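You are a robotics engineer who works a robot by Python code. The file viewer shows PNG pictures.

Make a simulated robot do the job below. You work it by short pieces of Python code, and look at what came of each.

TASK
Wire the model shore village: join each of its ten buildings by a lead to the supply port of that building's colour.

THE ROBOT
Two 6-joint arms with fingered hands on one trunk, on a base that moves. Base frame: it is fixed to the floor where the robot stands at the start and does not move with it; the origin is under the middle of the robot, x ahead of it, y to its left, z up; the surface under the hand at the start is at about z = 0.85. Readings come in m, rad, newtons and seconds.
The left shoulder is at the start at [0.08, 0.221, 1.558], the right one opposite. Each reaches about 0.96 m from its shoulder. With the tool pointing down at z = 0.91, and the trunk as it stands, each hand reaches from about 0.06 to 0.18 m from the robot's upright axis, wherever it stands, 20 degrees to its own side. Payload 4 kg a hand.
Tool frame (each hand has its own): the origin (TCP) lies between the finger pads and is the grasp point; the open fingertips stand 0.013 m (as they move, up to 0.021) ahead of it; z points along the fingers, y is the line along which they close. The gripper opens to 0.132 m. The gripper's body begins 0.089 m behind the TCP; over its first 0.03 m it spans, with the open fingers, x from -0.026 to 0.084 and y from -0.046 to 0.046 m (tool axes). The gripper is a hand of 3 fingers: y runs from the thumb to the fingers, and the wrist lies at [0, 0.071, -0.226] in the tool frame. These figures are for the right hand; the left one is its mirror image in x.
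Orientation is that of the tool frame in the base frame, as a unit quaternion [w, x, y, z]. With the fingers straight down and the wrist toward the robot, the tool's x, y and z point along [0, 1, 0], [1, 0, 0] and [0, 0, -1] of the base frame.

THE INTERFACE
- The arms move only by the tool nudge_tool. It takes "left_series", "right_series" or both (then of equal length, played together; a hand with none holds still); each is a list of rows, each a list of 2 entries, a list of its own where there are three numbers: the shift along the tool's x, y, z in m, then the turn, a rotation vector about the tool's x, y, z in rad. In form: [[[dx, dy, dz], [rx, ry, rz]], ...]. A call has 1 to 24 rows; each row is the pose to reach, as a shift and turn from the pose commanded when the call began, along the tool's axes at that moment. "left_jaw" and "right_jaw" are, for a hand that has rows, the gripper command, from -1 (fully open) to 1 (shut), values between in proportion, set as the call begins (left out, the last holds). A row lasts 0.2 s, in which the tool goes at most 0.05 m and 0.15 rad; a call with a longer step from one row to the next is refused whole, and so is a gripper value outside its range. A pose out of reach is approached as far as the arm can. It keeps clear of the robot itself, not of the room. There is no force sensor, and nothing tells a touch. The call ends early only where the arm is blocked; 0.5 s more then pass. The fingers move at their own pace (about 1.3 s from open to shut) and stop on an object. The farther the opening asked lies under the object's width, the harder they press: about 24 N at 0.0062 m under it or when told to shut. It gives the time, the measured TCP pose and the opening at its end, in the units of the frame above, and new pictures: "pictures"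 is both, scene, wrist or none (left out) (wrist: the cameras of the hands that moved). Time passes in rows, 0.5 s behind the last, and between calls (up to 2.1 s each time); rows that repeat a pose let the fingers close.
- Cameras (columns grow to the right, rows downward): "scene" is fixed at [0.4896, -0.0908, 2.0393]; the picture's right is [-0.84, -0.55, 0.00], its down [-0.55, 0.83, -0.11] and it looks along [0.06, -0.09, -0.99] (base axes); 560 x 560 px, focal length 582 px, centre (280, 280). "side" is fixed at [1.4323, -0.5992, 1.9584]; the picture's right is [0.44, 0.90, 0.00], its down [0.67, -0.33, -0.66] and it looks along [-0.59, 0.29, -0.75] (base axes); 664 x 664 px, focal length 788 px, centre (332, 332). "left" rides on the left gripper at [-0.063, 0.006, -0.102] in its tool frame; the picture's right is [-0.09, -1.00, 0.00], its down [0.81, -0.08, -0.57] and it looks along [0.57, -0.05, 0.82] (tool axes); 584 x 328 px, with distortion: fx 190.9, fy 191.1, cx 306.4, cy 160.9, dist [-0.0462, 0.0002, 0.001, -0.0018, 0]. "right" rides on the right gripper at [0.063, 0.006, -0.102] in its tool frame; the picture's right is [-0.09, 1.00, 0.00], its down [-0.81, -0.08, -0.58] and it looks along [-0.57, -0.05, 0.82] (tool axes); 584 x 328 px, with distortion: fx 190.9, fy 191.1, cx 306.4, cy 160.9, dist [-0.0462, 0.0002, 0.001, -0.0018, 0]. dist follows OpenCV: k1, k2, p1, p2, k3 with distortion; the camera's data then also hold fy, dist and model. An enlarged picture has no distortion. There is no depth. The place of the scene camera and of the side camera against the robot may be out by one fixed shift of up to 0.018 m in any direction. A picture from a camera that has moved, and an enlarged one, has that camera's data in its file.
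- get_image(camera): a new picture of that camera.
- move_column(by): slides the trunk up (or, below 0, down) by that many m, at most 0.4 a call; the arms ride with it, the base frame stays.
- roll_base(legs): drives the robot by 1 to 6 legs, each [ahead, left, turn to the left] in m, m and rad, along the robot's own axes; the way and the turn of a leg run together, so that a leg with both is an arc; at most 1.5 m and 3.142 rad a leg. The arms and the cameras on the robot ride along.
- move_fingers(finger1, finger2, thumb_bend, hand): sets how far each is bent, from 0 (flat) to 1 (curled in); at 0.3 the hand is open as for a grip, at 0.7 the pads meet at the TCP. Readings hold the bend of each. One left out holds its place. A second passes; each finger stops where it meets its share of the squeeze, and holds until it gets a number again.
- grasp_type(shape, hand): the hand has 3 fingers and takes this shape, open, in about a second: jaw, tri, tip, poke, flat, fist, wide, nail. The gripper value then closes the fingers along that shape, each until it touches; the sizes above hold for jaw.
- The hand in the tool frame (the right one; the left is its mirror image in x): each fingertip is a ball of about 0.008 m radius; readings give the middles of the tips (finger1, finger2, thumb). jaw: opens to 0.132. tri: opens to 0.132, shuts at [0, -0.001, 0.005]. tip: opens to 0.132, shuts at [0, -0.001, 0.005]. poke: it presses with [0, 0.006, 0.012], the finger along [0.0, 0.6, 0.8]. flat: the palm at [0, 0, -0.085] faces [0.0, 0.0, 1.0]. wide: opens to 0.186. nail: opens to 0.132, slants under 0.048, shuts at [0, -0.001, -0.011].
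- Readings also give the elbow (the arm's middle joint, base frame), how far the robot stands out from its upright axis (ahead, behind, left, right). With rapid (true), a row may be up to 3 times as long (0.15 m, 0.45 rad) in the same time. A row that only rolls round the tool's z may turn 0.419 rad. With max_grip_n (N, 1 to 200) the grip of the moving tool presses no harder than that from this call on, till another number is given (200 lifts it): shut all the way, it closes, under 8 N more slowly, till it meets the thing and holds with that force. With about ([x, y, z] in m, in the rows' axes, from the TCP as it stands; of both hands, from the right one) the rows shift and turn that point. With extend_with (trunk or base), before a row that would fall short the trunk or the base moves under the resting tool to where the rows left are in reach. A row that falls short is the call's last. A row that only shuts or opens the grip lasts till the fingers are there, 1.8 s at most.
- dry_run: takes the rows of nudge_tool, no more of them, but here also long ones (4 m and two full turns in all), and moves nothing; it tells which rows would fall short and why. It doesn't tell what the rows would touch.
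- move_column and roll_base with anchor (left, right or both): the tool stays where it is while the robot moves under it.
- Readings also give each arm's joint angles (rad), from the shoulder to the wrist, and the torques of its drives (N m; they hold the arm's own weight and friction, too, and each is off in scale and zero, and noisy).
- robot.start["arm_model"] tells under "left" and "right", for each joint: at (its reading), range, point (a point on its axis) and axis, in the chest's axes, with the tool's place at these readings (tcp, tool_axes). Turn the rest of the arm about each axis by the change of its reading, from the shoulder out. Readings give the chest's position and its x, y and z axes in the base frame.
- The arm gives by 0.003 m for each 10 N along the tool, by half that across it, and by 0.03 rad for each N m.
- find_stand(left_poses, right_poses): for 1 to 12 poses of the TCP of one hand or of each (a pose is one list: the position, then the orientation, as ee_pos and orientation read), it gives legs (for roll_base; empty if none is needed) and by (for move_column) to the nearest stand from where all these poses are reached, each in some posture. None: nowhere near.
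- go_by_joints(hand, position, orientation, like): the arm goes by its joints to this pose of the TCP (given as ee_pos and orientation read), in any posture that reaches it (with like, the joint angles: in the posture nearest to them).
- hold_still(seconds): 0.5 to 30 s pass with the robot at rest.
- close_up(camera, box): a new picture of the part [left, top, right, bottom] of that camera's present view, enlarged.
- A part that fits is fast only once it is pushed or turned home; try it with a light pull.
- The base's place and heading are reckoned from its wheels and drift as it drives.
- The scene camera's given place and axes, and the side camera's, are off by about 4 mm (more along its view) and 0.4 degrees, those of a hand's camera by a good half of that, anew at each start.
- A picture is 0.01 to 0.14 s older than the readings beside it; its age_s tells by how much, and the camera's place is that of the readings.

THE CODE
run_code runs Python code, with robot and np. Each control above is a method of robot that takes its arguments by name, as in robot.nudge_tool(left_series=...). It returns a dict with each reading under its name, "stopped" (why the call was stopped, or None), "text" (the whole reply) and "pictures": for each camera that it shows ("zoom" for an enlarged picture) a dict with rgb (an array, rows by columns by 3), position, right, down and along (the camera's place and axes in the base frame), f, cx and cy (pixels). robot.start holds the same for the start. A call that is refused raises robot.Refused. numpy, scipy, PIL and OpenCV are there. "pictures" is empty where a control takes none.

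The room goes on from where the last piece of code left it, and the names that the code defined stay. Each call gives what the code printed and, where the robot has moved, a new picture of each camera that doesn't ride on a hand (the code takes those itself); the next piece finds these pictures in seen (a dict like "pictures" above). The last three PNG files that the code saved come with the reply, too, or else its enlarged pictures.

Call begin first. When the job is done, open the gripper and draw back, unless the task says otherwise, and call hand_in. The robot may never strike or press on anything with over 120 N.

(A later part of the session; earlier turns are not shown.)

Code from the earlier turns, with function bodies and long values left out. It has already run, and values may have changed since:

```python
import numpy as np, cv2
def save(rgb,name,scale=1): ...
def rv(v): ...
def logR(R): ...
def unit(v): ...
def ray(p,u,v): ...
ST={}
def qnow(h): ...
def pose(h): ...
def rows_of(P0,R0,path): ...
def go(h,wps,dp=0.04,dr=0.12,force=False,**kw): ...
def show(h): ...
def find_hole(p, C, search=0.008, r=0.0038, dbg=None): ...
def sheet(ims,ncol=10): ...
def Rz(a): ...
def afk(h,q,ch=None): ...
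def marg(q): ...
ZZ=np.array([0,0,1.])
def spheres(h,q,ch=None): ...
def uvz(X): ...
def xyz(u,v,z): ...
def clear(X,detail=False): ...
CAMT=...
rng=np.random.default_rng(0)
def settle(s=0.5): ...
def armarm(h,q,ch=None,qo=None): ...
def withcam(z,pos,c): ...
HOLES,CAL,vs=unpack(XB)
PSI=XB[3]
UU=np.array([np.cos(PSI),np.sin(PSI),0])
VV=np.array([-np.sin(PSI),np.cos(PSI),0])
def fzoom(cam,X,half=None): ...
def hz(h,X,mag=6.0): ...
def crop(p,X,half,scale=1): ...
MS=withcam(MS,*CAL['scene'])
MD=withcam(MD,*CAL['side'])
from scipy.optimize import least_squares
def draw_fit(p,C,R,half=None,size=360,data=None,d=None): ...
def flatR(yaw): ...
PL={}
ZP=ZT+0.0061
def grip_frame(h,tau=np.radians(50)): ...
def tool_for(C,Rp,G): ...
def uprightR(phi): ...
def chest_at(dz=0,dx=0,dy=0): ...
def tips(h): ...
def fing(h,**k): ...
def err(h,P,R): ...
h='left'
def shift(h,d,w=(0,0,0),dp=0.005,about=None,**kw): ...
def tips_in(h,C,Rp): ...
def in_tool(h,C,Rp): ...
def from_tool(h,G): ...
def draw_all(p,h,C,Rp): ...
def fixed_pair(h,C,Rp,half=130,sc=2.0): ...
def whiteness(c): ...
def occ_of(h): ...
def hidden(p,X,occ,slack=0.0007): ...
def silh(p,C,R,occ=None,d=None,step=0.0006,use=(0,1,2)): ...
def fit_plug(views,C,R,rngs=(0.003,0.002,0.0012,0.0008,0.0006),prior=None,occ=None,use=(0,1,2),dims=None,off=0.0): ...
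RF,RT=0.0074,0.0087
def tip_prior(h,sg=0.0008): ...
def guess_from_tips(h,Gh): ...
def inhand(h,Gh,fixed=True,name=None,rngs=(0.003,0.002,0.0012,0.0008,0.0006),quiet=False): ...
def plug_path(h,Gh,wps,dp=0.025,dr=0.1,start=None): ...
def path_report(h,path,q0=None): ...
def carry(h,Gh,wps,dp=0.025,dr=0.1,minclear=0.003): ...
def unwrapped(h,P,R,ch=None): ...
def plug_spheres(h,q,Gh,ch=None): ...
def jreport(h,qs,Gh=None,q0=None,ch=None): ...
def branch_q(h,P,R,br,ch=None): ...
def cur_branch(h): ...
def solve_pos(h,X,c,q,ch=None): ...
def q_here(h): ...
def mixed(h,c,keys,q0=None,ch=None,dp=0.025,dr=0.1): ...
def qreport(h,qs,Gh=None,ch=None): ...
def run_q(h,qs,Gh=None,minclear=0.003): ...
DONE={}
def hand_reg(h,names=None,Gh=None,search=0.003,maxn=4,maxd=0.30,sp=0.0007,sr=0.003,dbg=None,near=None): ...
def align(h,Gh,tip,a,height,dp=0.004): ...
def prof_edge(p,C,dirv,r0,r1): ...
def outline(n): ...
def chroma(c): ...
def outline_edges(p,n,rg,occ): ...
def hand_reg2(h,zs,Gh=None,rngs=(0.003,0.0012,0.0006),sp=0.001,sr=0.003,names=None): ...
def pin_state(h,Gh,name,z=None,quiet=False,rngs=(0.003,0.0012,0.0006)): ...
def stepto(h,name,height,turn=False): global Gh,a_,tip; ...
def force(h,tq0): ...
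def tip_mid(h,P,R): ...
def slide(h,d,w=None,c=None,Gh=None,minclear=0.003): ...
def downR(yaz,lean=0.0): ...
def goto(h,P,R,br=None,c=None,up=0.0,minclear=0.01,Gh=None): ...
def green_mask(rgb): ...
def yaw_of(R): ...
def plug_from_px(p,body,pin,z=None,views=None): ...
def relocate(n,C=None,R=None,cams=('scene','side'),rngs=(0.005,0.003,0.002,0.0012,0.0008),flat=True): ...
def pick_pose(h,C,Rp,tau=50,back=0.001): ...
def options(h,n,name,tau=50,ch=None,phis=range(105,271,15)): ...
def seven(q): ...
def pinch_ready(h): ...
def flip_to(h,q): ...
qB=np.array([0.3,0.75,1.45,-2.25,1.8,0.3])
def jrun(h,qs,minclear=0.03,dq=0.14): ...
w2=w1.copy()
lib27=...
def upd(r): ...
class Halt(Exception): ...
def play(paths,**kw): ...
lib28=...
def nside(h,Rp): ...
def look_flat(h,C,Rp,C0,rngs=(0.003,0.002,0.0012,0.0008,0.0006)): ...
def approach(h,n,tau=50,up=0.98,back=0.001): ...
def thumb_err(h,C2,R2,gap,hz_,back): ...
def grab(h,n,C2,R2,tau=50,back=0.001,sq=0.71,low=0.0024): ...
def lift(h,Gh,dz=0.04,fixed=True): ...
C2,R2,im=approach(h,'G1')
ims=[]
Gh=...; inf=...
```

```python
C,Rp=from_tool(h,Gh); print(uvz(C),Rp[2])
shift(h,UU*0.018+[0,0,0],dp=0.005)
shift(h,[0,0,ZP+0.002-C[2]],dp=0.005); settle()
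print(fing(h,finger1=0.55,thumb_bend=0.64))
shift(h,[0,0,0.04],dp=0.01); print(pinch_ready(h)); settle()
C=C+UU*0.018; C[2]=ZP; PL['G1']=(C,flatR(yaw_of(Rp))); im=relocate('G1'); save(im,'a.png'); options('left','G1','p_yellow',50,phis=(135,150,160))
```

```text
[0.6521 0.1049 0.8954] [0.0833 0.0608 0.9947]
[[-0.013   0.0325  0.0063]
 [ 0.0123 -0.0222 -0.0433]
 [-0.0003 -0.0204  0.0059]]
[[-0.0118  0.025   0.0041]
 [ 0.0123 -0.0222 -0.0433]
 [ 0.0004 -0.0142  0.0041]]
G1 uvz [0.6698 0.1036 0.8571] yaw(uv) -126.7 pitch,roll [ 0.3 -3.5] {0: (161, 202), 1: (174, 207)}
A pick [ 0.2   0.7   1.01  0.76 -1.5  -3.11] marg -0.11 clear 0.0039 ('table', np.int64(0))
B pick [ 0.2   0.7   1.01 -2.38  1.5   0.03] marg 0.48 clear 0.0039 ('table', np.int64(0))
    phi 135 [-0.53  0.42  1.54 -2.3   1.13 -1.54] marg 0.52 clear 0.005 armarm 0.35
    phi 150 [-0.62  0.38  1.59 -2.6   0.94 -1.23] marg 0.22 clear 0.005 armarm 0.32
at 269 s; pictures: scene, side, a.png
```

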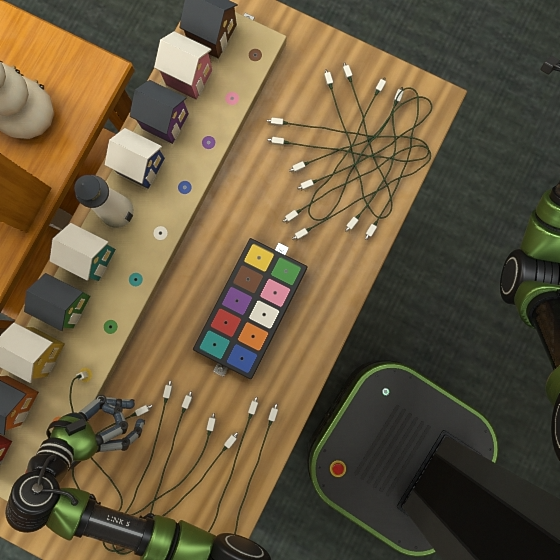

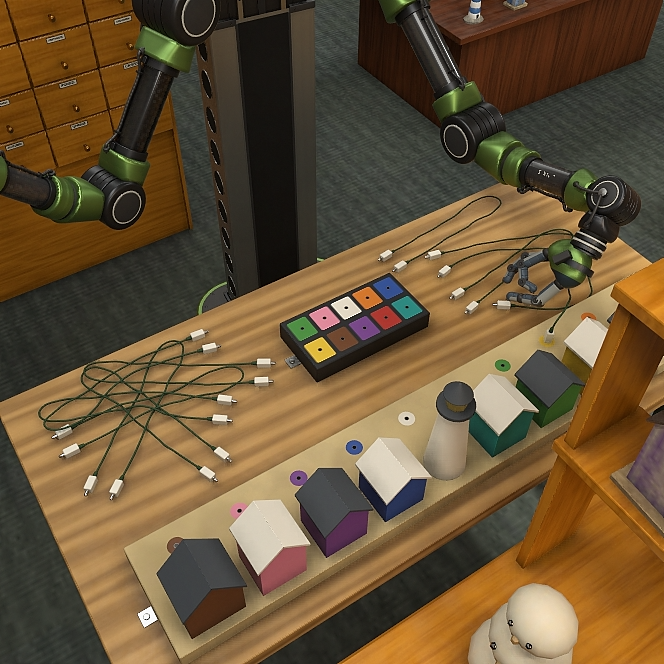

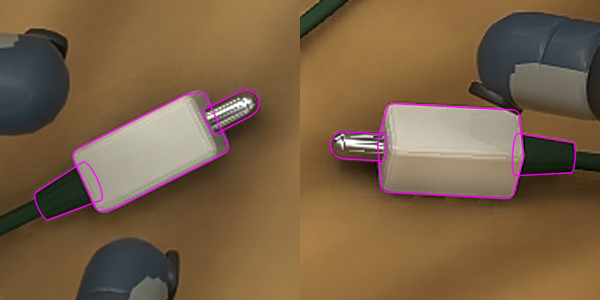

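```python
lib29=r'''
def pinch_ready(h):
    t=tips(h)
    if t[1,2]>-0.04 or t[0,2]<-0.005:
        fing(h,thumb_bend=0.4); fing(h,finger1=0.6,finger2=1.0); fing(h,finger1=0.6,finger2=1.0)
    fing(h,finger1=0.6,thumb_bend=0.62); return fing(h,thumb_bend=0.68)
def grab(h,n,C2,R2,tau=50,back=0.001,sq=0.76,low=0.0033):
    C,Rp=PL[n]; ims=[]
    e=thumb_err(h,C2,R2,0.0020,0.0060,back); shift(h,[e[0],e[1],0],dp=0.003); shift(h,[0,0,e[2]],dp=0.003); settle()
    C2,R2,inf=look_flat(h,C2,R2,C); e=thumb_err(h,C2,R2,0.0003,low,back); print('  last step',np.round(e*1000,1),inf['per']); 
    if np.linalg.norm(e)>0.008: raise Halt('large last step')
    shift(h,[e[0],e[1],0],dp=0.002); shift(h,[0,0,e[2]],dp=0.002); settle()
    C2,R2,inf=look_flat(h,C2,R2,C,(0.0015,0.001,0.0006)); e=thumb_err(h,C2,R2,0.0003,low,back); print('  left over',np.round(e*1000,1),inf['per']); ims.append(draw_all(inf['z'],h,C2,R2))
    if e[2]<-0.0007: shift(h,[0,0,max(e[2],-0.0015)],dp=0.002)
    G0=in_tool(h,C2,R2)
    fing(h,finger1=sq); settle(); t=tips(h); print('  closed',t[[0,2]].ravel(),ST[h+'_bend'],round(np.linalg.norm(t[0]-t[2]),4))
    G1,inf=inhand(h,G0,fixed=False); ims.append(inf['im'])
    return G1,ims
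def lift(h,Gh,dz=0.04,fixed=True):
    shift(h,[0,0,dz],dp=0.008); settle(); t=tips(h); print('  lifted',t[[0,2]].ravel(),round(np.linalg.norm(t[0]-t[2]),4))
    return inhand(h,Gh,fixed=fixed)
'''
open('/workdir/lib29.py','w').write(lib29); exec(lib29)
print(pinch_ready(h))
C2,R2,im=approach(h,'G1',up=0); Gh,ims=grab(h,'G1',C2,R2); Gh,inf=lift(h,Gh)
save(sheet([im]+ims,2),'a.png'); save(inf['im'],'b.png')
```

```text
[[-0.0118  0.025   0.0041]
 [ 0.0123 -0.0222 -0.0433]
 [ 0.0002 -0.012   0.0042]]
approach: fit-map [0.1 1.4 0.6] [-1.8 -1.4 -1. ] {0: (126, 149)} thumb [-0.7 18.  17.2]
  last step [-1.6  1.6 -1.6] {0: (127, 140)}
  left over [-0.6  1.  -0.8] {0: (117, 139)}
  closed [-0.0118  0.0082  0.002   0.0003 -0.0138  0.0043] [0.71, 1.0, 0.67] 0.0252
inhand [-9.5 -3.7  5.1] turn vs last [ 0.9  0.2 -7. ] tips [  1.8 -11.6   4.5] [-0.1 13.6  3.9] {0: (93, 111)} O [0. 0. 0.] axis [-0.647 -0.762  0.012]
  lifted [-0.0118  0.0082  0.002  -0.0004 -0.0149  0.0037] 0.0258
inhand [-8.8 -4.2  6.5] turn vs last [-1.   0.1  1.3] tips [  0.3 -12.7   4.8] [-2.3 13.   4.2] {0: (84, 106), 1: (95, 120), 2: (102, 116)} O [-1.2 -0.9 -0.5] axis [-0.63  -0.776  0.007]
at 282 s; pictures: scene, side, a.png, b.png
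```

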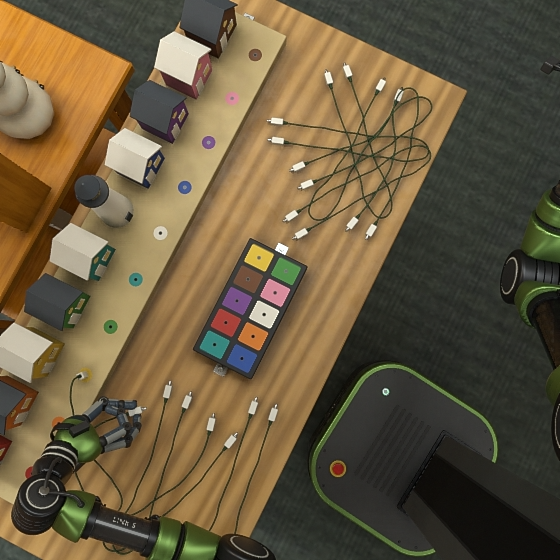

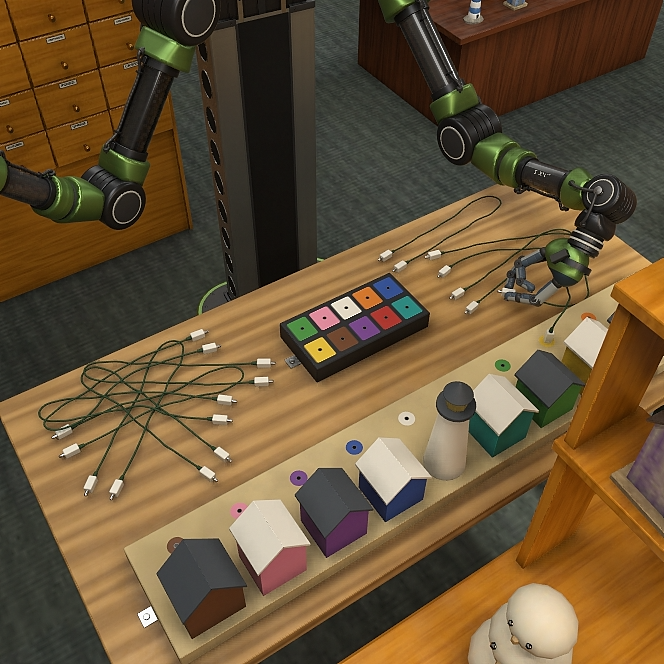

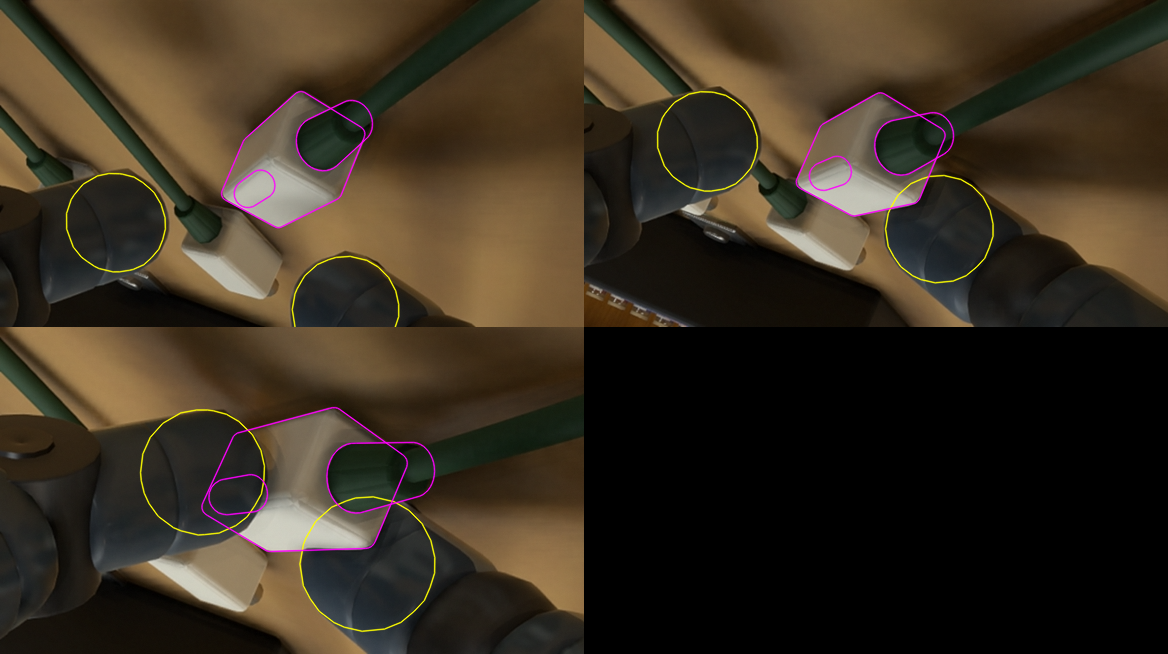

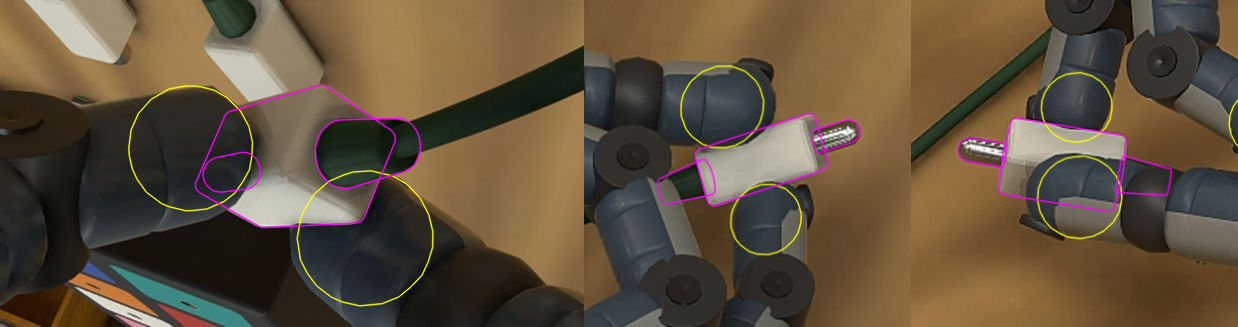

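```python
lib30=r'''
def transport(h,Gh,name,phi,vias,hover=0.06,frac=None,dry=False,minclear=0.004):
    """vias: (u,v,z) points for the plug; the wrist reaches its end angles at the via number 'frac' (default the last)"""
    Ru=uprightR(np.radians(phi)+PSI); T=HOLES[name]+[0,0,hover]; br=cur_branch(h); qh=branch_q(h,*tool_for(T,Ru,Gh),br); w0=q_here(h)[3:]
    if qh is None: raise RuntimeError('hover unreachable')
    pts=[xyz(*v) for v in vias]+[T]; frac=frac or [(k+1)/len(pts) for k in range(len(pts))]; frac=list(frac)+[1]*(len(pts)-len(frac))
    qs,ok=mixed(h,Gh[0],[(X,w0+(qh[3:]-w0)*f) for X,f in zip(pts,frac)],dp=0.02)
    rep=qreport(h,qs,Gh); print('transport',ok,rep,np.round(qh,2))
    if not ok: raise RuntimeError('way unreachable')
    if dry: return qs
    run_q(h,qs,Gh,minclear); settle()
'''
open('/workdir/lib30.py','w').write(lib30); exec(lib30)
transport(h,Gh,'p_yellow',145,[(0.68,0.06,0.93),(0.70,-0.1,0.95),(0.70,-0.30,0.95)],frac=[0.25,0.8,1])
Gh,inf=inhand(h,Gh); im=inf['im']; tip,a_,inf=pin_state(h,Gh,'p_yellow',rngs=(0.004,0.002,0.0012,0.0006)); save(im,'a.png'); save(inf['im'],'b.png',1.5)
```

```text
transport True {'n': 36, 'margin': 0.447, 'clear': (0.0333, 'board', 2), 'plug': 0.0372, 'armarm': 0.325, 'minq5': 1.05} [-0.54  0.4   1.66 -2.35  1.05 -1.28]
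inhand [-9.8 -4.   5.1] turn vs last [1.6 0.6 0.4] tips [  1.6 -11.6   4.9] [-0.1 13.2  3.6] {0: (98, 115), 1: (61, 85), 2: (122, 156)} O [ 0.1 -0.6 -2.3] axis [ 0.006 -0.011 -1.   ]
pin tip mm [-1.03  1.05 40.45] tilt deg [-0.7 -0.3] reg [ 0.3 -0.1 -1.3 -0.6  0.8 -0.5] {'p_brown': 37, 'p_yellow': 84, 'p_green': 45, 'p_red': 35, 'p_purple': 46, 'p_orange': 17, 'p_pink': 3} sd [0.13 0.14 0.09]
at 291 s; pictures: scene, side, a.png, b.png
```

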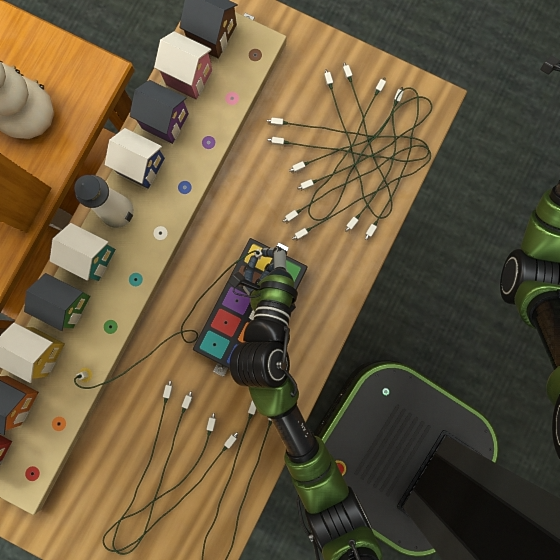

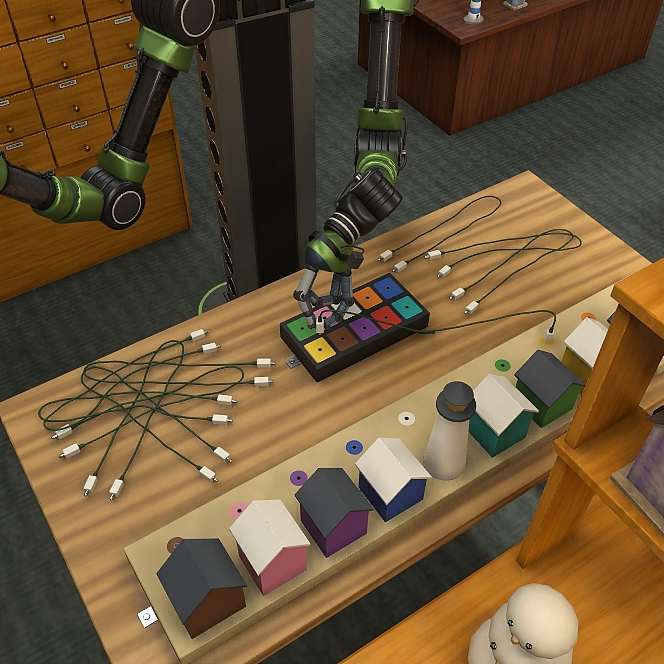

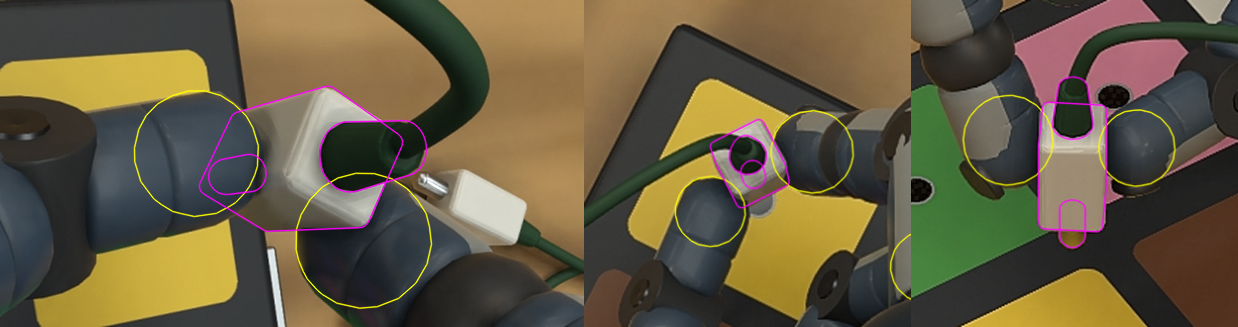

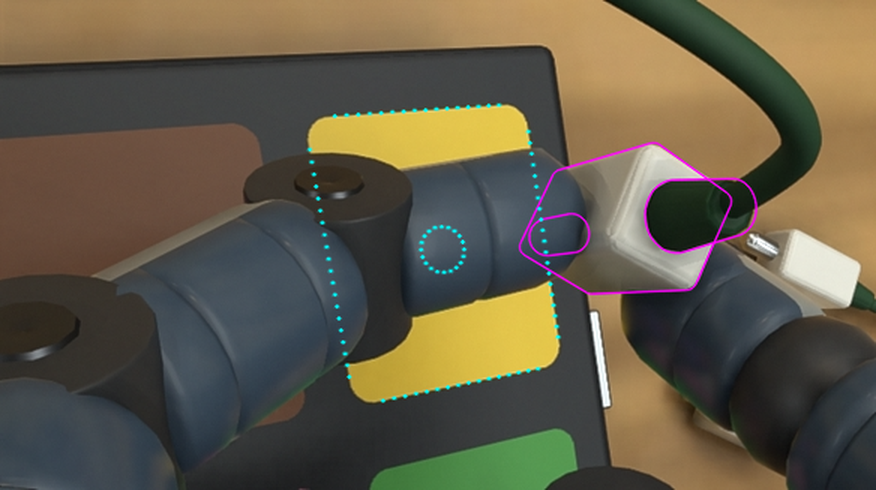

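```python
lib31=r'''
DOWN=np.array([0,0,-1.])
def measure(h,Gh,name,fixed=False,quiet=True,wide=False):
    Gh,i1=inhand(h,Gh,fixed=fixed,rngs=(0.003,0.002,0.0012,0.0008,0.0006) if wide else (0.002,0.0012,0.0008,0.0006),quiet=quiet)
    tip,a,i2=pin_state(h,Gh,name,quiet=True)
    t=tips_in(h,*from_tool(h,Gh))*1000
    return Gh,tip,a,dict(im=i2['im'],cnt=sum(i2['cnt'].values()),inl=i1['inl'],t=t,sd=i2.get('sd'))
def fmt(tip,a,inf): return f"tip {np.round(tip*1000,2)} tilt {np.round(np.degrees(a[:2]),1)} reg {inf['cnt']} fit {inf['inl']} f {np.round(inf['t'][0],1)} th {np.round(inf['t'][2],1)}"
def centre(h,Gh,name,tip,a,fixed=True):
    align(h,Gh,tip,a,0.008,dp=0.006); settle()
    Gh,tip,a,inf=measure(h,Gh,name,fixed=fixed); print('  8mm',fmt(tip,a,inf))
    for k in range(4):
        if inf['cnt']<20 or inf['inl']<40: raise Halt('poor view')
        align(h,Gh,tip,a if np.hypot(*a[:2])>0.02 else DOWN,0.002,dp=0.003); settle()
        Gh,tip,a,inf=measure(h,Gh,name); print('  2mm',fmt(tip,a,inf))
        if np.hypot(*tip[:2])<0.0005: break
    return Gh,tip,a,inf
def press(h,Gh,name,tip,a,fmax=13,nmax=14,tq0=None):
    tq0=tq0 or ST[h+'_joint torques']; ims=[]; last=[]
    for k in range(nmax):
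        lat=-tip[:2]*0.8 if tip[2]>-0.001 else np.clip(a[:2]*0.016,-0.001,0.001)
        shift(h,np.r_[lat,-0.0025 if tip[2]>-0.0075 else -0.0018]); settle()
        F=force(h,tq0); Gh,tip,a,inf=measure(h,Gh,name,wide=True); ims.append(inf['im']); print('  ',k,'F',np.round(F,1),fmt(tip,a,inf))
        if np.hypot(*a[:2])>0.2 or np.hypot(*tip[:2])>0.003: print('   OFF'); break
        if F[2]>fmax and tip[2]<-0.0075: print('   home'); break
        if F[2]>fmax+7: print('   stuck'); break
    return Gh,tip,a,tq0,ims
'''
open('/workdir/lib31.py','w').write(lib31); exec(lib31)
name='p_yellow'
Gh,tip,a_,inf=centre(h,Gh,name,tip,a_)
Gh,tip,a_,tq0,ims=press(h,Gh,name,tip,a_)
save(sheet(ims[-4:],2),'a.png')
C,Rp=from_tool(h,Gh); a,b,im=fixed_pair(h,C,Rp); save(im,'b.png')
```

```text
8mm tip [ 0.5  -1.92  7.05] tilt [ 0.4 -0.8] reg 205 fit 269 f [  0.4 -12.4   5.3] th [-1.2 12.5  4.4]
  2mm tip [-0.79  0.35  1.94] tilt [-0.  -1.3] reg 211 fit 94 f [  0.8 -12.2   5.2] th [-0.6 12.6  4.1]
  2mm tip [ 0.11 -0.07  2.65] tilt [-0.2 -0.2] reg 206 fit 93 f [  0.6 -12.3   5.2] th [-0.7 12.5  4.2]
   0 F [ 2.1 -2.1 -0. ] tip [0.16 0.34 0.2 ] tilt [ 0.9 -0.3] reg 201 fit 92 f [  0.3 -12.    5. ] th [ 0.8 13.8  3.1]
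   1 F [ 1.6 -1.6  1.8] tip [ 0.34 -0.59 -1.16] tilt [ 0.6 -1.3] reg 209 fit 91 f [  0.1 -12.5   5.3] th [ 1.  13.3  3.3]
   2 F [1.1 1.2 4.4] tip [ 0.69 -1.13 -2.78] tilt [ 2.3 -1.6] reg 201 fit 87 f [ -0.6 -11.8   5. ] th [ 0.6 12.9  3.9]
   3 F [0.  1.6 6.3] tip [ 0.64 -1.03 -4.26] tilt [0.4 0.3] reg 194 fit 90 f [  0.  -12.1   5.1] th [ 0.9 12.6  3.9]
   4 F [ 0.9 -0.2  6.8] tip [ 0.23 -1.06 -5.19] tilt [ 0.1 -4.6] reg 187 fit 84 f [  0.8 -12.4   4.5] th [ 2.8 11.8  3.9]
   5 F [ 0.2  2.1 10.5] tip [ 0.04 -0.69 -5.21] tilt [ 0.1 -4.3] reg 185 fit 88 f [  1.3 -12.    4.2] th [ 3.3 12.2  3.3]
   6 F [1.9 0.5 7.6] tip [-0.09 -0.59 -9.05] tilt [-0.6 -3.3] reg 188 fit 82 f [  1.4 -11.6   4.2] th [ 3.  12.5  2.9]
   7 F [3.5 2.2 9.8] tip [  0.85   1.14 -11.59] tilt [-0.2 -2.8] reg 186 fit 84 f [  0.8 -11.6   5.5] th [ 2.3 12.9  3.2]
   8 F [ 2.5  5.2 12.5] tip [ 0.11 -0.89 -9.43] tilt [ 0.1 -1.2] reg 190 fit 95 f [  2.5 -13.    4.9] th [ 4.1 12.5  2.9]
   9 F [ 3.9  5.5 15.6] tip [ 0.42 -0.66 -9.48] tilt [ 0.5 -0.9] reg 188 fit 87 f [  2.6 -12.7   4.6] th [ 3.9 12.8  3.1]
   home
at 307 s; pictures: scene, side, a.png, b.png
```

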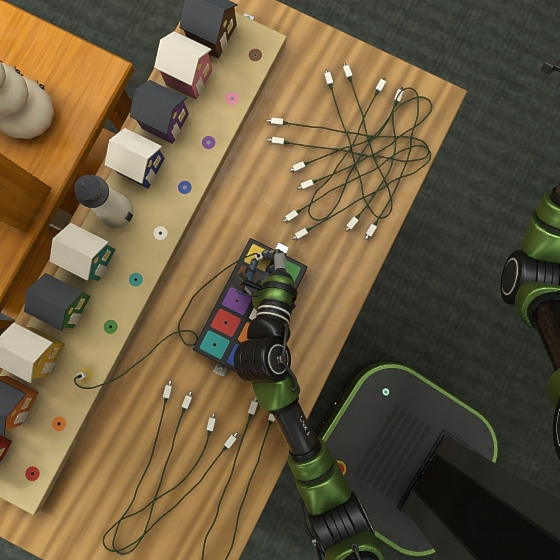

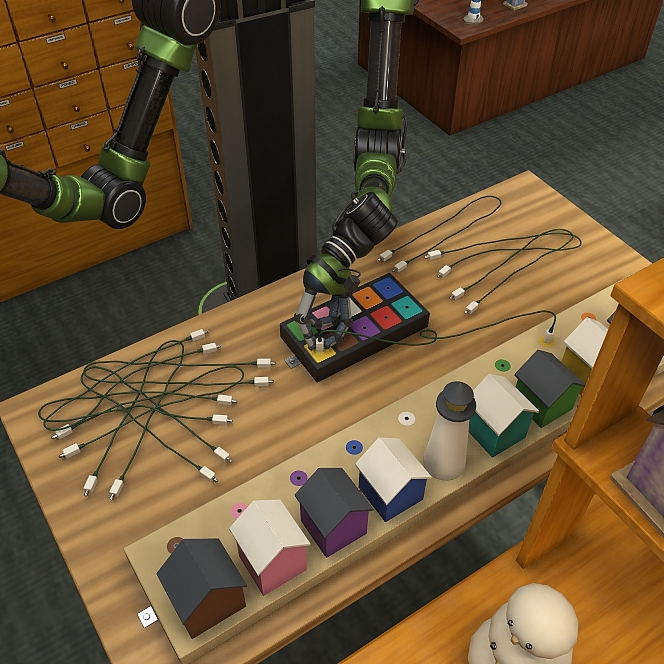

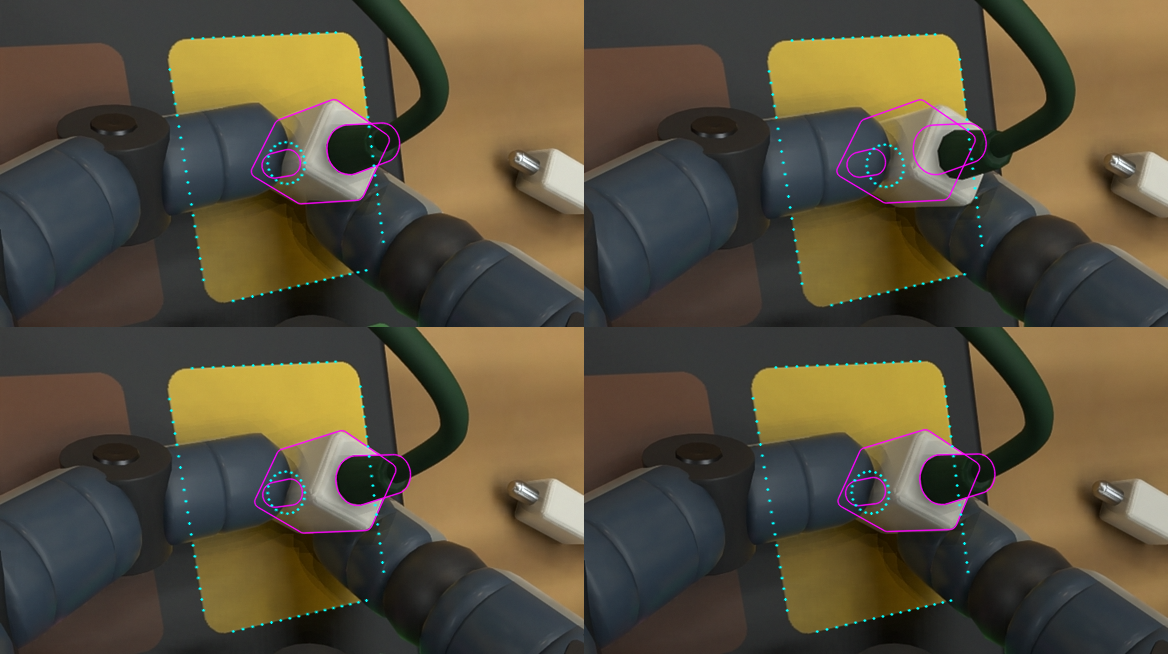

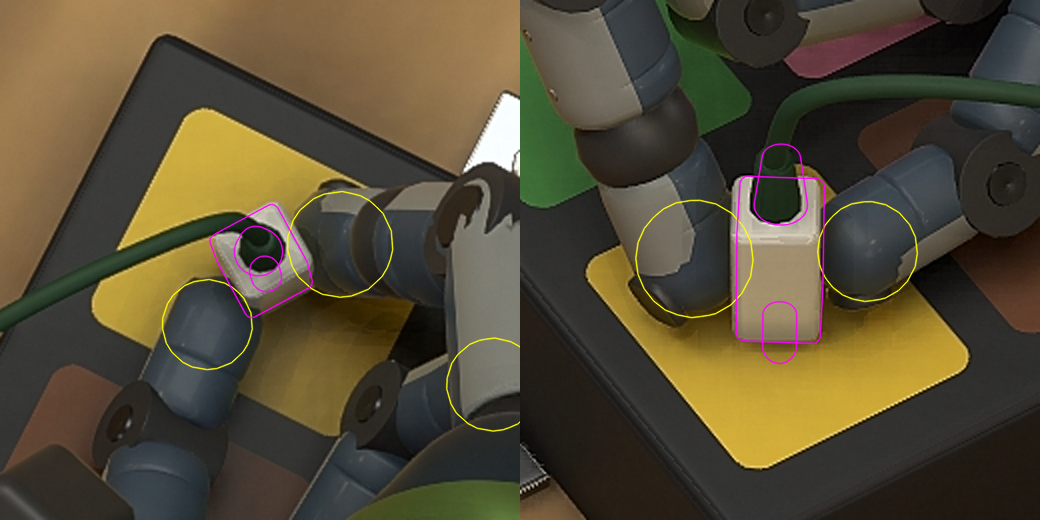

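```python
lib32=r'''
def unload(h,tq0,target=2.0,nmax=8):
    for k in range(nmax):
        F=force(h,tq0)
        if F[2]<target: break
        shift(h,np.r_[np.clip(F[:2]*0.0002,-0.001,0.001),min(0.002,max(0.0008,(F[2]-target)*0.0003))]); settle()
    print('  unloaded',np.round(force(h,tq0),1))
def let_go(h,back=0.045):
    fing(h,finger1=0.62,thumb_bend=0.645); P,R=pose(h)
    try: shift(h,-R[:,2]*back,dp=0.01)
    except RuntimeError: slide(h,-R[:,2]*back)
def seat(name,R0=None,views=None,cams=('side','scene'),img=True):
    X=HOLES[name]+[0,0,0.0124]; vs=views or [crop(fzoom(c,X),X,110) for c in cams]; best=None
    pr=lambda C,R: np.r_[(C+R[:,0]*0.017-HOLES[name])[:2]/0.0005]
    for R in ([R0] if R0 is not None else [uprightR(a) for a in np.radians([0,22,45,67])]):
        C,Rr,inf=fit_plug(vs,X,R,(0.003,0.002,0.0012,0.0008),prior=pr,use=(0,2))
        if best is None or inf['inl']>best[2]['inl']: best=(C,Rr,inf)
    C,Rr,inf=best; tilt=np.arccos(-Rr[2,0]); low=(C[2]-HOLES[name][2])-0.012*np.cos(tilt)-0.0055*(abs(Rr[2,1])+abs(Rr[2,2]))
    print(name,'centre height',round((C[2]-HOLES[name][2])*1000,2),'lowest edge',round(low*1000,2),'tilt',round(np.degrees(tilt),1),'xy',np.round((C-HOLES[name])[:2]*1000,1),inf['per'])
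    SEAT[name]=(C,Rr)
    return np.hstack([draw_fit(v,C,Rr,size=300) for v in vs])
'''
SEAT={}
open('/workdir/lib32.py','w').write(lib32); exec(lib32)
unload(h,tq0)
for k in range(2):
    shift(h,[0,0,0.001]); settle(); F=force(h,tq0); Gh,tip,a_,inf=measure(h,Gh,name,wide=True); print('pull',np.round(F,1),fmt(tip,a_,inf))
    if F[2]<-3: break
shift(h,[0,0,-0.002]); settle(); print(force(h,tq0))
Cs,Rs=from_tool(h,Gh); let_go(h); slide(h,-UU*0.04+VV*0.05+[0,0,0.05]); settle()
im=seat(name,Rs); DONE[name]='G1'; save(im,'a.png',2)
```

```text
unloaded [-1.8  1.1 -0.4]
pull [-3.5  0.6 -0.2] tip [-0.22 -0.41 -9.28] tilt [-1.4 -1.2] reg 188 fit 87 f [  1.6 -12.2   4.4] th [ 3.6 12.9  3.3]
pull [-2.3  0.2 -3.9] tip [-0.34 -0.15 -9.13] tilt [-2.8 -1.1] reg 187 fit 88 f [  1.  -11.8   4.4] th [ 3.2 13.3  3.2]
[-1.9766  0.1776 -1.5037]
p_yellow centre height 12.73 lowest edge 0.47 tilt 2.0 xy [0.9 0.1] {0: (112, 157), 1: (96, 127)}
at 321 s; pictures: scene, side, a.png
```

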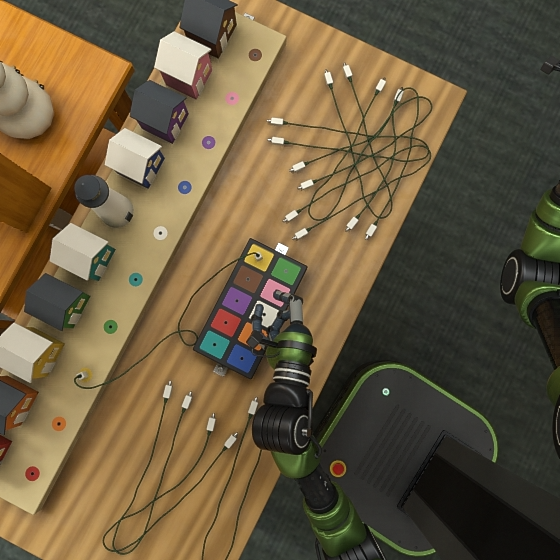

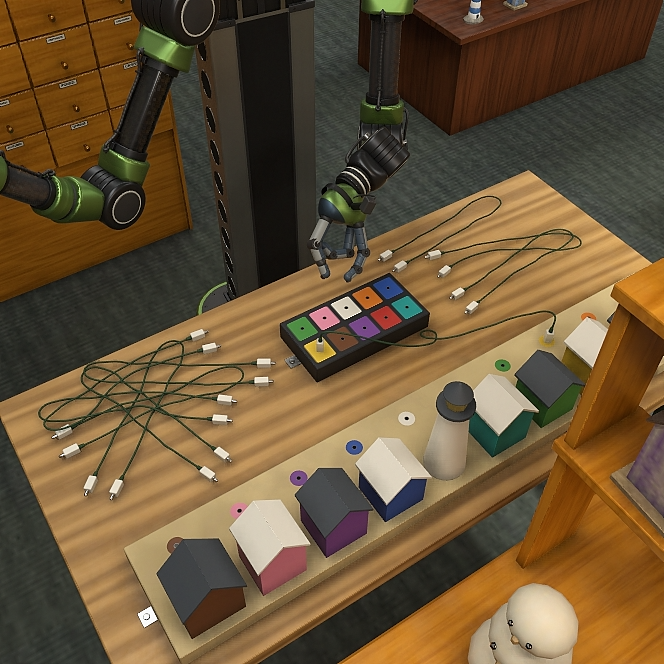

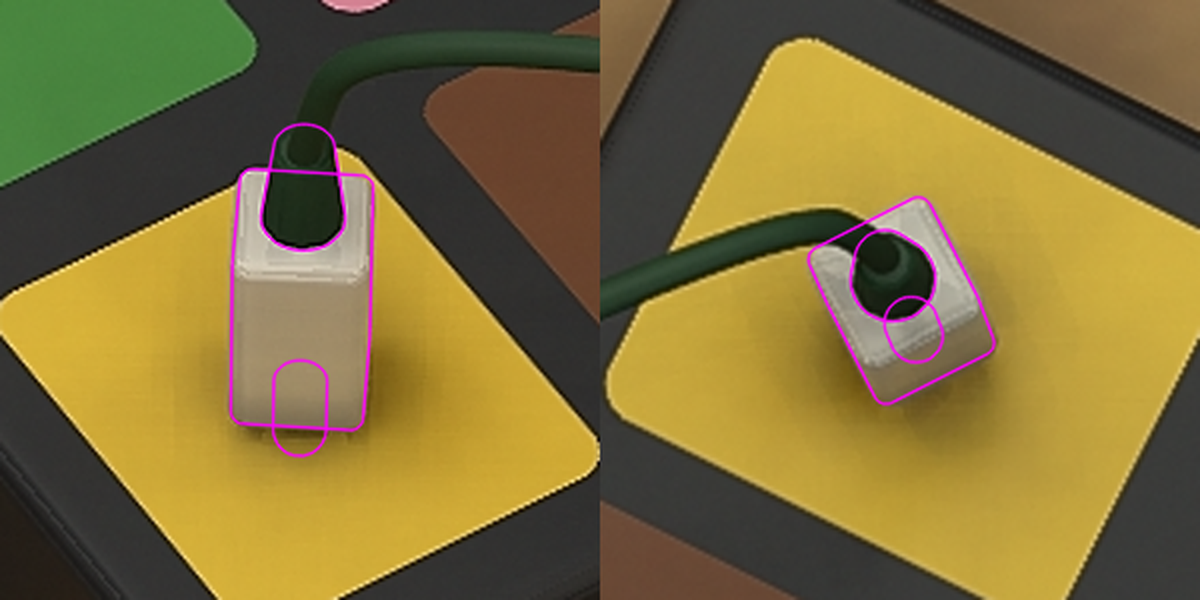

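```python
slide(h,np.array([0.0,0.05,0.08]))
X=xyz(0.59,0.31,0.855); a=fzoom('side',X); b=fzoom('scene',X); save(np.hstack([a['rgb'][:560],b['rgb']]),'a.png')
for dy in(0,-0.15,-0.25):
    ch=chest_at(-0.268,0,dy); print('=== base y',dy)
    for n,name in(('H1','s_red'),('H2','p_red'),('I1','s_orange'),('I2','p_orange'),('J1','s_green'),('J2','p_green')):
        G=grip_frame(h); q=branch_q(h,*pick_pose(h,*PL[n]),'B',ch); s=''
        for ph in(150,165,180,195,210):
            q2=branch_q(h,*tool_for(HOLES[name]+[0,0,0.014],uprightR(np.radians(ph)+PSI),G),'B',ch); s+=f' {ph}:'+('none' if q2 is None else f'{(marg(q2) if q2[3]<0 else -1):.2f}')
        print(n,np.round(q,2),round(marg(q),2),round(clear(spheres(h,q,ch))[17:].min(),3),name,s)
```

```text
=== base y 0
H1 [ 0.05  0.21  1.78 -2.91  1.23  1.04] -0.05 0.067 s_red  150:0.35 165:0.57 180:0.66 195:0.41 210:0.05
H2 [ 0.08  0.15  1.85 -2.79  1.3   0.89] 0.07 0.075 p_red  150:0.45 165:0.11 180:-1.00 195:-1.00 210:-1.00
I1 [ 0.08 -0.06  2.1  -2.89  1.3   1.02] -0.03 0.1 s_orange  150:0.47 165:0.70 180:0.53 195:0.22 210:-0.20
I2 [ 0.2  -0.01  2.04 -2.54  1.5   0.55] 0.32 0.092 p_orange  150:0.38 165:0.01 180:-1.00 195:-1.00 210:-1.00
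J1 [-0.11 -0.17  2.2  -2.96  1.27  1.11] -0.1 0.108 s_green  150:0.73 165:0.52 180:0.19 195:-0.24 210:-1.00
J2 [-0.17 -0.27  2.3  -3.    1.25  1.16] -0.14 0.114 p_green  150:0.16 165:-0.26 180:-1.00 195:-1.00 210:-1.00
=== base y -0.15
H1 [ 0.37  0.29  1.66 -2.7   1.3   0.74] 0.17 0.071 s_red  150:none 165:0.29 180:0.61 195:0.63 210:0.37
H2 [ 0.41  0.25  1.73 -2.59  1.4   0.59] 0.27 0.076 p_red  150:0.58 165:0.44 180:0.08 195:-1.00 210:-1.00
I1 [ 0.49  0.05  1.98 -2.63  1.42  0.68] 0.23 0.099 s_orange  150:0.33 165:0.55 180:0.71 195:0.49 210:0.15
I2 [ 0.56  0.14  1.87 -2.39  1.69  0.28] 0.32 0.09 p_orange  150:0.41 165:0.34 180:0.00 195:-1.00 210:-1.00
J1 [ 0.37 -0.11  2.15 -2.64  1.42  0.7 ] 0.22 0.108 s_green  150:0.57 165:0.68 180:0.45 195:0.10 210:-1.00
J2 [ 0.39 -0.22  2.26 -2.63  1.42  0.68] 0.23 0.114 p_green  150:0.41 165:0.05 180:-1.00 195:-1.00 210:-1.00
=== base y -0.25
H1 [ 0.55  0.41  1.49 -2.59  1.33  0.56] 0.28 0.079 s_red  150:none 165:none 180:-0.02 195:0.41 210:0.56
H2 [ 0.59  0.37  1.54 -2.5   1.45  0.42] 0.36 0.081 p_red  150:0.42 165:0.51 180:0.34 195:-0.05 210:-1.00
I1 [ 0.69  0.19  1.8  -2.53  1.49  0.5 ] 0.34 0.097 s_orange  150:none 165:0.22 180:0.56 195:0.63 210:0.36
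I2 [ 0.74  0.29  1.66 -2.35  1.76  0.12] 0.25 0.095 p_orange  150:0.39 165:0.34 180:0.29 195:-0.10 210:-1.00
J1 [ 0.63  0.02  2.02 -2.51  1.54  0.5 ] 0.35 0.106 s_green  150:0.46 165:0.69 180:0.59 195:0.31 210:-0.10
J2 [ 0.68 -0.08  2.13 -2.49  1.57  0.47] 0.38 0.114 p_green  150:0.46 165:0.30 180:-0.11 195:-1.00 210:-1.00
at 322 s; pictures: scene, side, a.png
```

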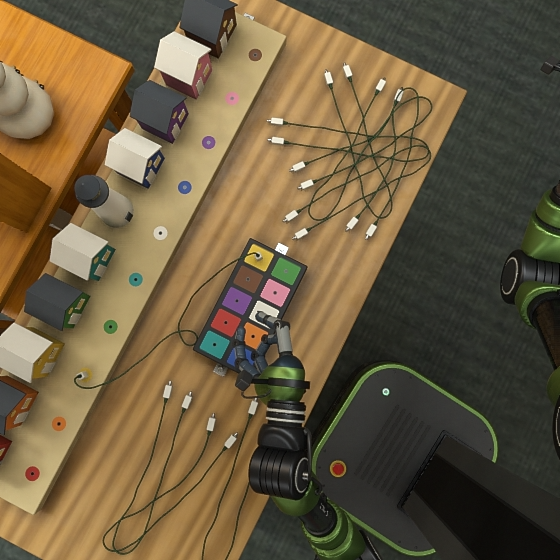

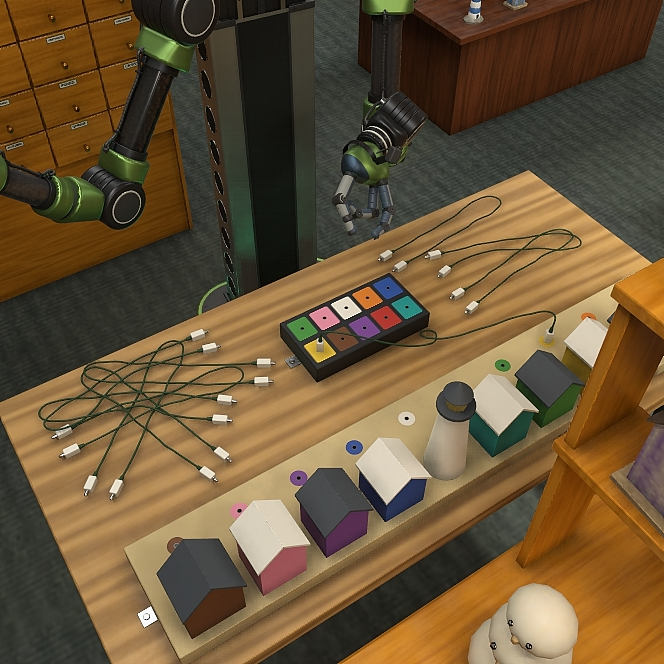

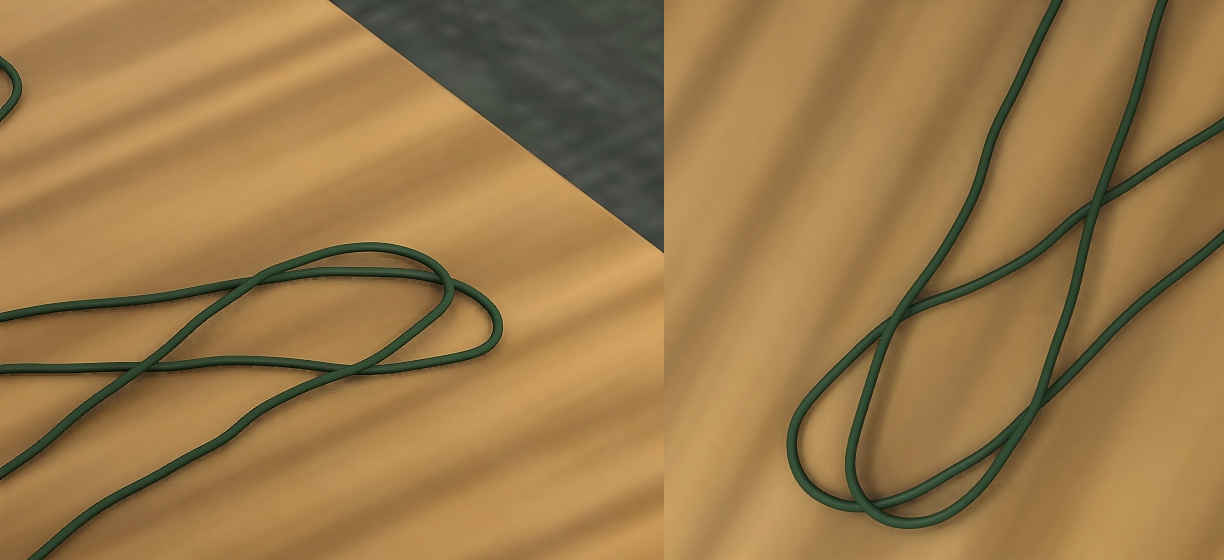

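```python
z=robot.get_image(camera='right')['pictures']['right']; save(z['rgb'],'a.png',2); show('right'); print(z['position'],z['along'])
for uv in((150,200),(300,100),(300,200),(450,100),(100,60)): print(uv,ray(z,*uv)[1])
```

```text
right P [ 0.3502 -0.8356  1.0659] x [0.912  0.4102 0.0047] y [ 0.146  -0.3354  0.9307] z [ 0.3834 -0.8481 -0.3658] w 0.0178 q [ 1.164  0.545  1.857  0.012 -1.901 -0.009]
[ 0.3701 -0.7253  1.1099] [-0.2159 -0.912  -0.3489]
(150, 200) [-0.3558 -0.4245 -0.8326]
(300, 100) [ 0.0899 -0.9109 -0.4026]
(300, 200) [-0.4088 -0.8449 -0.3451]
(450, 100) [ 0.1174 -0.9603  0.253 ]
(100, 60) [ 0.166  -0.3571 -0.9192]
at 322 s; pictures: a.png
```

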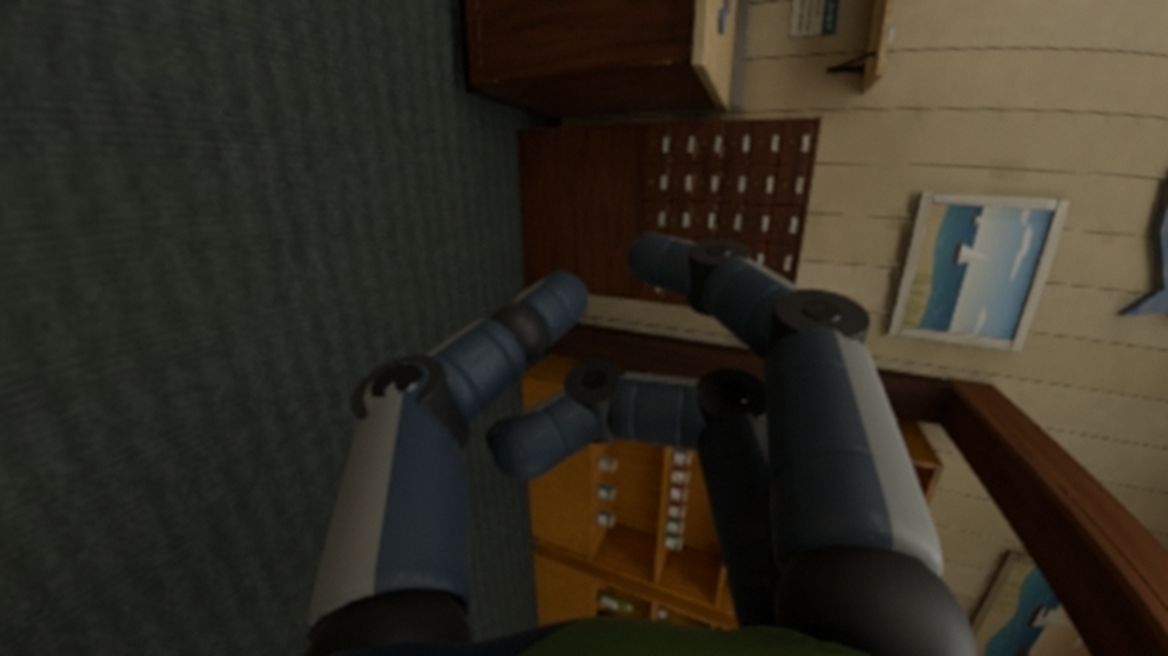

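```python
lib33=r'''
def move_world(dx,dy,dpsi,about,dz=0.0):
    """the map is carried into the present odometry frame: X -> about+Rz(dpsi)(X-about)+d"""
    global PSI,UU,VV,MS,MD,WO
    W=Rz(dpsi); f=lambda X: about+W@(np.asarray(X)-about)+np.array([dx,dy,dz])
    for n in HOLES: HOLES[n]=f(HOLES[n])
    for D in(PL,SEAT):
        for n in D: D[n]=(f(D[n][0]),W@D[n][1])
    for c in('scene','side'): CAL[c]=(f(CAL[c][0]),W@CAL[c][1])
    MS=withcam(MS,*CAL['scene']); MD=withcam(MD,*CAL['side']); WO=f(WO)
    PSI+=dpsi; UU=np.array([np.cos(PSI),np.sin(PSI),0]); VV=np.array([-np.sin(PSI),np.cos(PSI),0])
def uvz(X): X=np.asarray(X)-WO; return np.stack([X@UU,X@VV,X[...,2]],-1)
def xyz(u,v,z): return WO+u*UU+v*VV+z*ZZ
def reg_view(h,T):
    """true minus read pose of the camera, from holes (wide search) and outlines"""
    settle(); P,R=pose(h); z=hz(h,T,1.6); obs=[]
    for n in HOLES:
        if n in DONE: continue
        d=HOLES[n]-z['position']
        if np.linalg.norm(d)>0.36 or -d[2]/np.linalg.norm(d)<0.5: continue
        c,s=find_hole(z,HOLES[n],0.014)
        if c is not None and s>9: obs.append((n,c))
    for n,c in obs: print('   ',n,np.round((c-HOLES[n])[:2]*1000,1))
    return obs,z
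def fit_world(obs):
    A=np.array([HOLES[n] for n,_ in obs]); B=np.array([c for _,c in obs]); m=A.mean(0)
    res=lambda x: np.r_[(((A-m)@Rz(x[2]).T+m+[x[0],x[1],0]-B)[:,:2]).ravel()/0.0007,x[2]/0.01]
    so=least_squares(res,np.r_[np.median(B-A,0)[:2],0],loss='cauchy',x_scale=0.001); print('world shift mm',np.round(so.x[:2]*1000,2),'turn mrad',round(so.x[2]*1000,2),'res',np.round(np.median(np.abs(so.fun))*0.7,2))
    return so.x,m
def look_pose(h,T,br=None,n=1500,dist=(0.2,0.26),minclear=0.07):
    """joints near the present ones from which the hand camera sees T"""
    br=br or cur_branch(h); t,Q=CAMT[h]; best=None; q0=q_here(h)
    for _ in range(n):
        az=rng.uniform(-np.pi,np.pi); ti=rng.uniform(0,0.5); d=np.array([np.sin(ti)*np.cos(az),np.sin(ti)*np.sin(az),-np.cos(ti)])
        r=unit(np.cross(d,rng.normal(size=3))); c=np.stack([r,np.cross(d,r),d],1)@rv([-0.42,0,0]); R=c@Q.T; P=T-d*rng.uniform(*dist)-R@t
        q=branch_q(h,P,R,br)
        if q is None or marg(q)<0.15 or abs(q[4])<0.4: continue
        cost=np.abs(q-q0).sum()
        if (best is None or cost<best[0]) and clear(spheres(h,q)).min()>0.04 and clear(spheres(h,q))[:16].min()>minclear and armarm(h,q)>0.08: best=(cost,q)
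    return best[1]
'''
WO=np.zeros(3)
open('/workdir/lib33.py','w').write(lib33); exec(lib33)
show('left')
r=upd(robot.roll_base(legs=[[0,-0.17,0]])); print(r['stopped'],r['robot x, y, heading'],r['chest position'],r['chest axes']); show('left')
q=look_pose(h,xyz(0.57,-0.16,0.89)); goto(h,*afk(h,q)[:2]); o1,z1=reg_view(h,xyz(0.57,-0.16,0.89))
q=look_pose(h,xyz(0.79,0.24,0.885)); goto(h,*afk(h,q)[:2],up=1.06); o2,z2=reg_view(h,xyz(0.79,0.24,0.885))
x,m=fit_world(o1+o2); save(np.hstack([z1['rgb'],z2['rgb']]),'a.png')
```

```text
left P [ 0.5492 -0.0834  1.0641] x [-0.6619 -0.2714 -0.6987] y [ 0.1597  0.8597 -0.4852] z [ 0.7324 -0.4328 -0.5257] w 0.0267 q [-0.435  0.127  2.274 -2.384  1.084 -1.262]
None [-0.0026, -0.1691, -0.005] [0.0022, -0.1745, 1.2907] [[1.0, -0.0021, -0.0017], [0.0021, 1.0, 0.0017], [0.0017, -0.0017, 1.0]]
left P [ 0.5476 -0.2569  1.0645] x [-0.6619 -0.2714 -0.6987] y [ 0.1597  0.8597 -0.4852] z [ 0.7324 -0.4328 -0.5257] w 0.0267 q [-0.436  0.126  2.276 -2.386  1.084 -1.26 ]
    p_teal [ 1.3 -3. ]
    p_red [ 1.3 -3.4]
    p_brown [ 1.2 -3.9]
    p_white [ 0.9 -3.6]
    p_pink [ 0.9 -4. ]
    p_green [ 0.9 -4.3]
    s_red [ 0.3 -3. ]
    s_orange [ 0.3 -2.7]
world shift mm [ 0.88 -3.45] turn mrad 1.78 res 0.24
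at 334 s; pictures: scene, side, a.png
```

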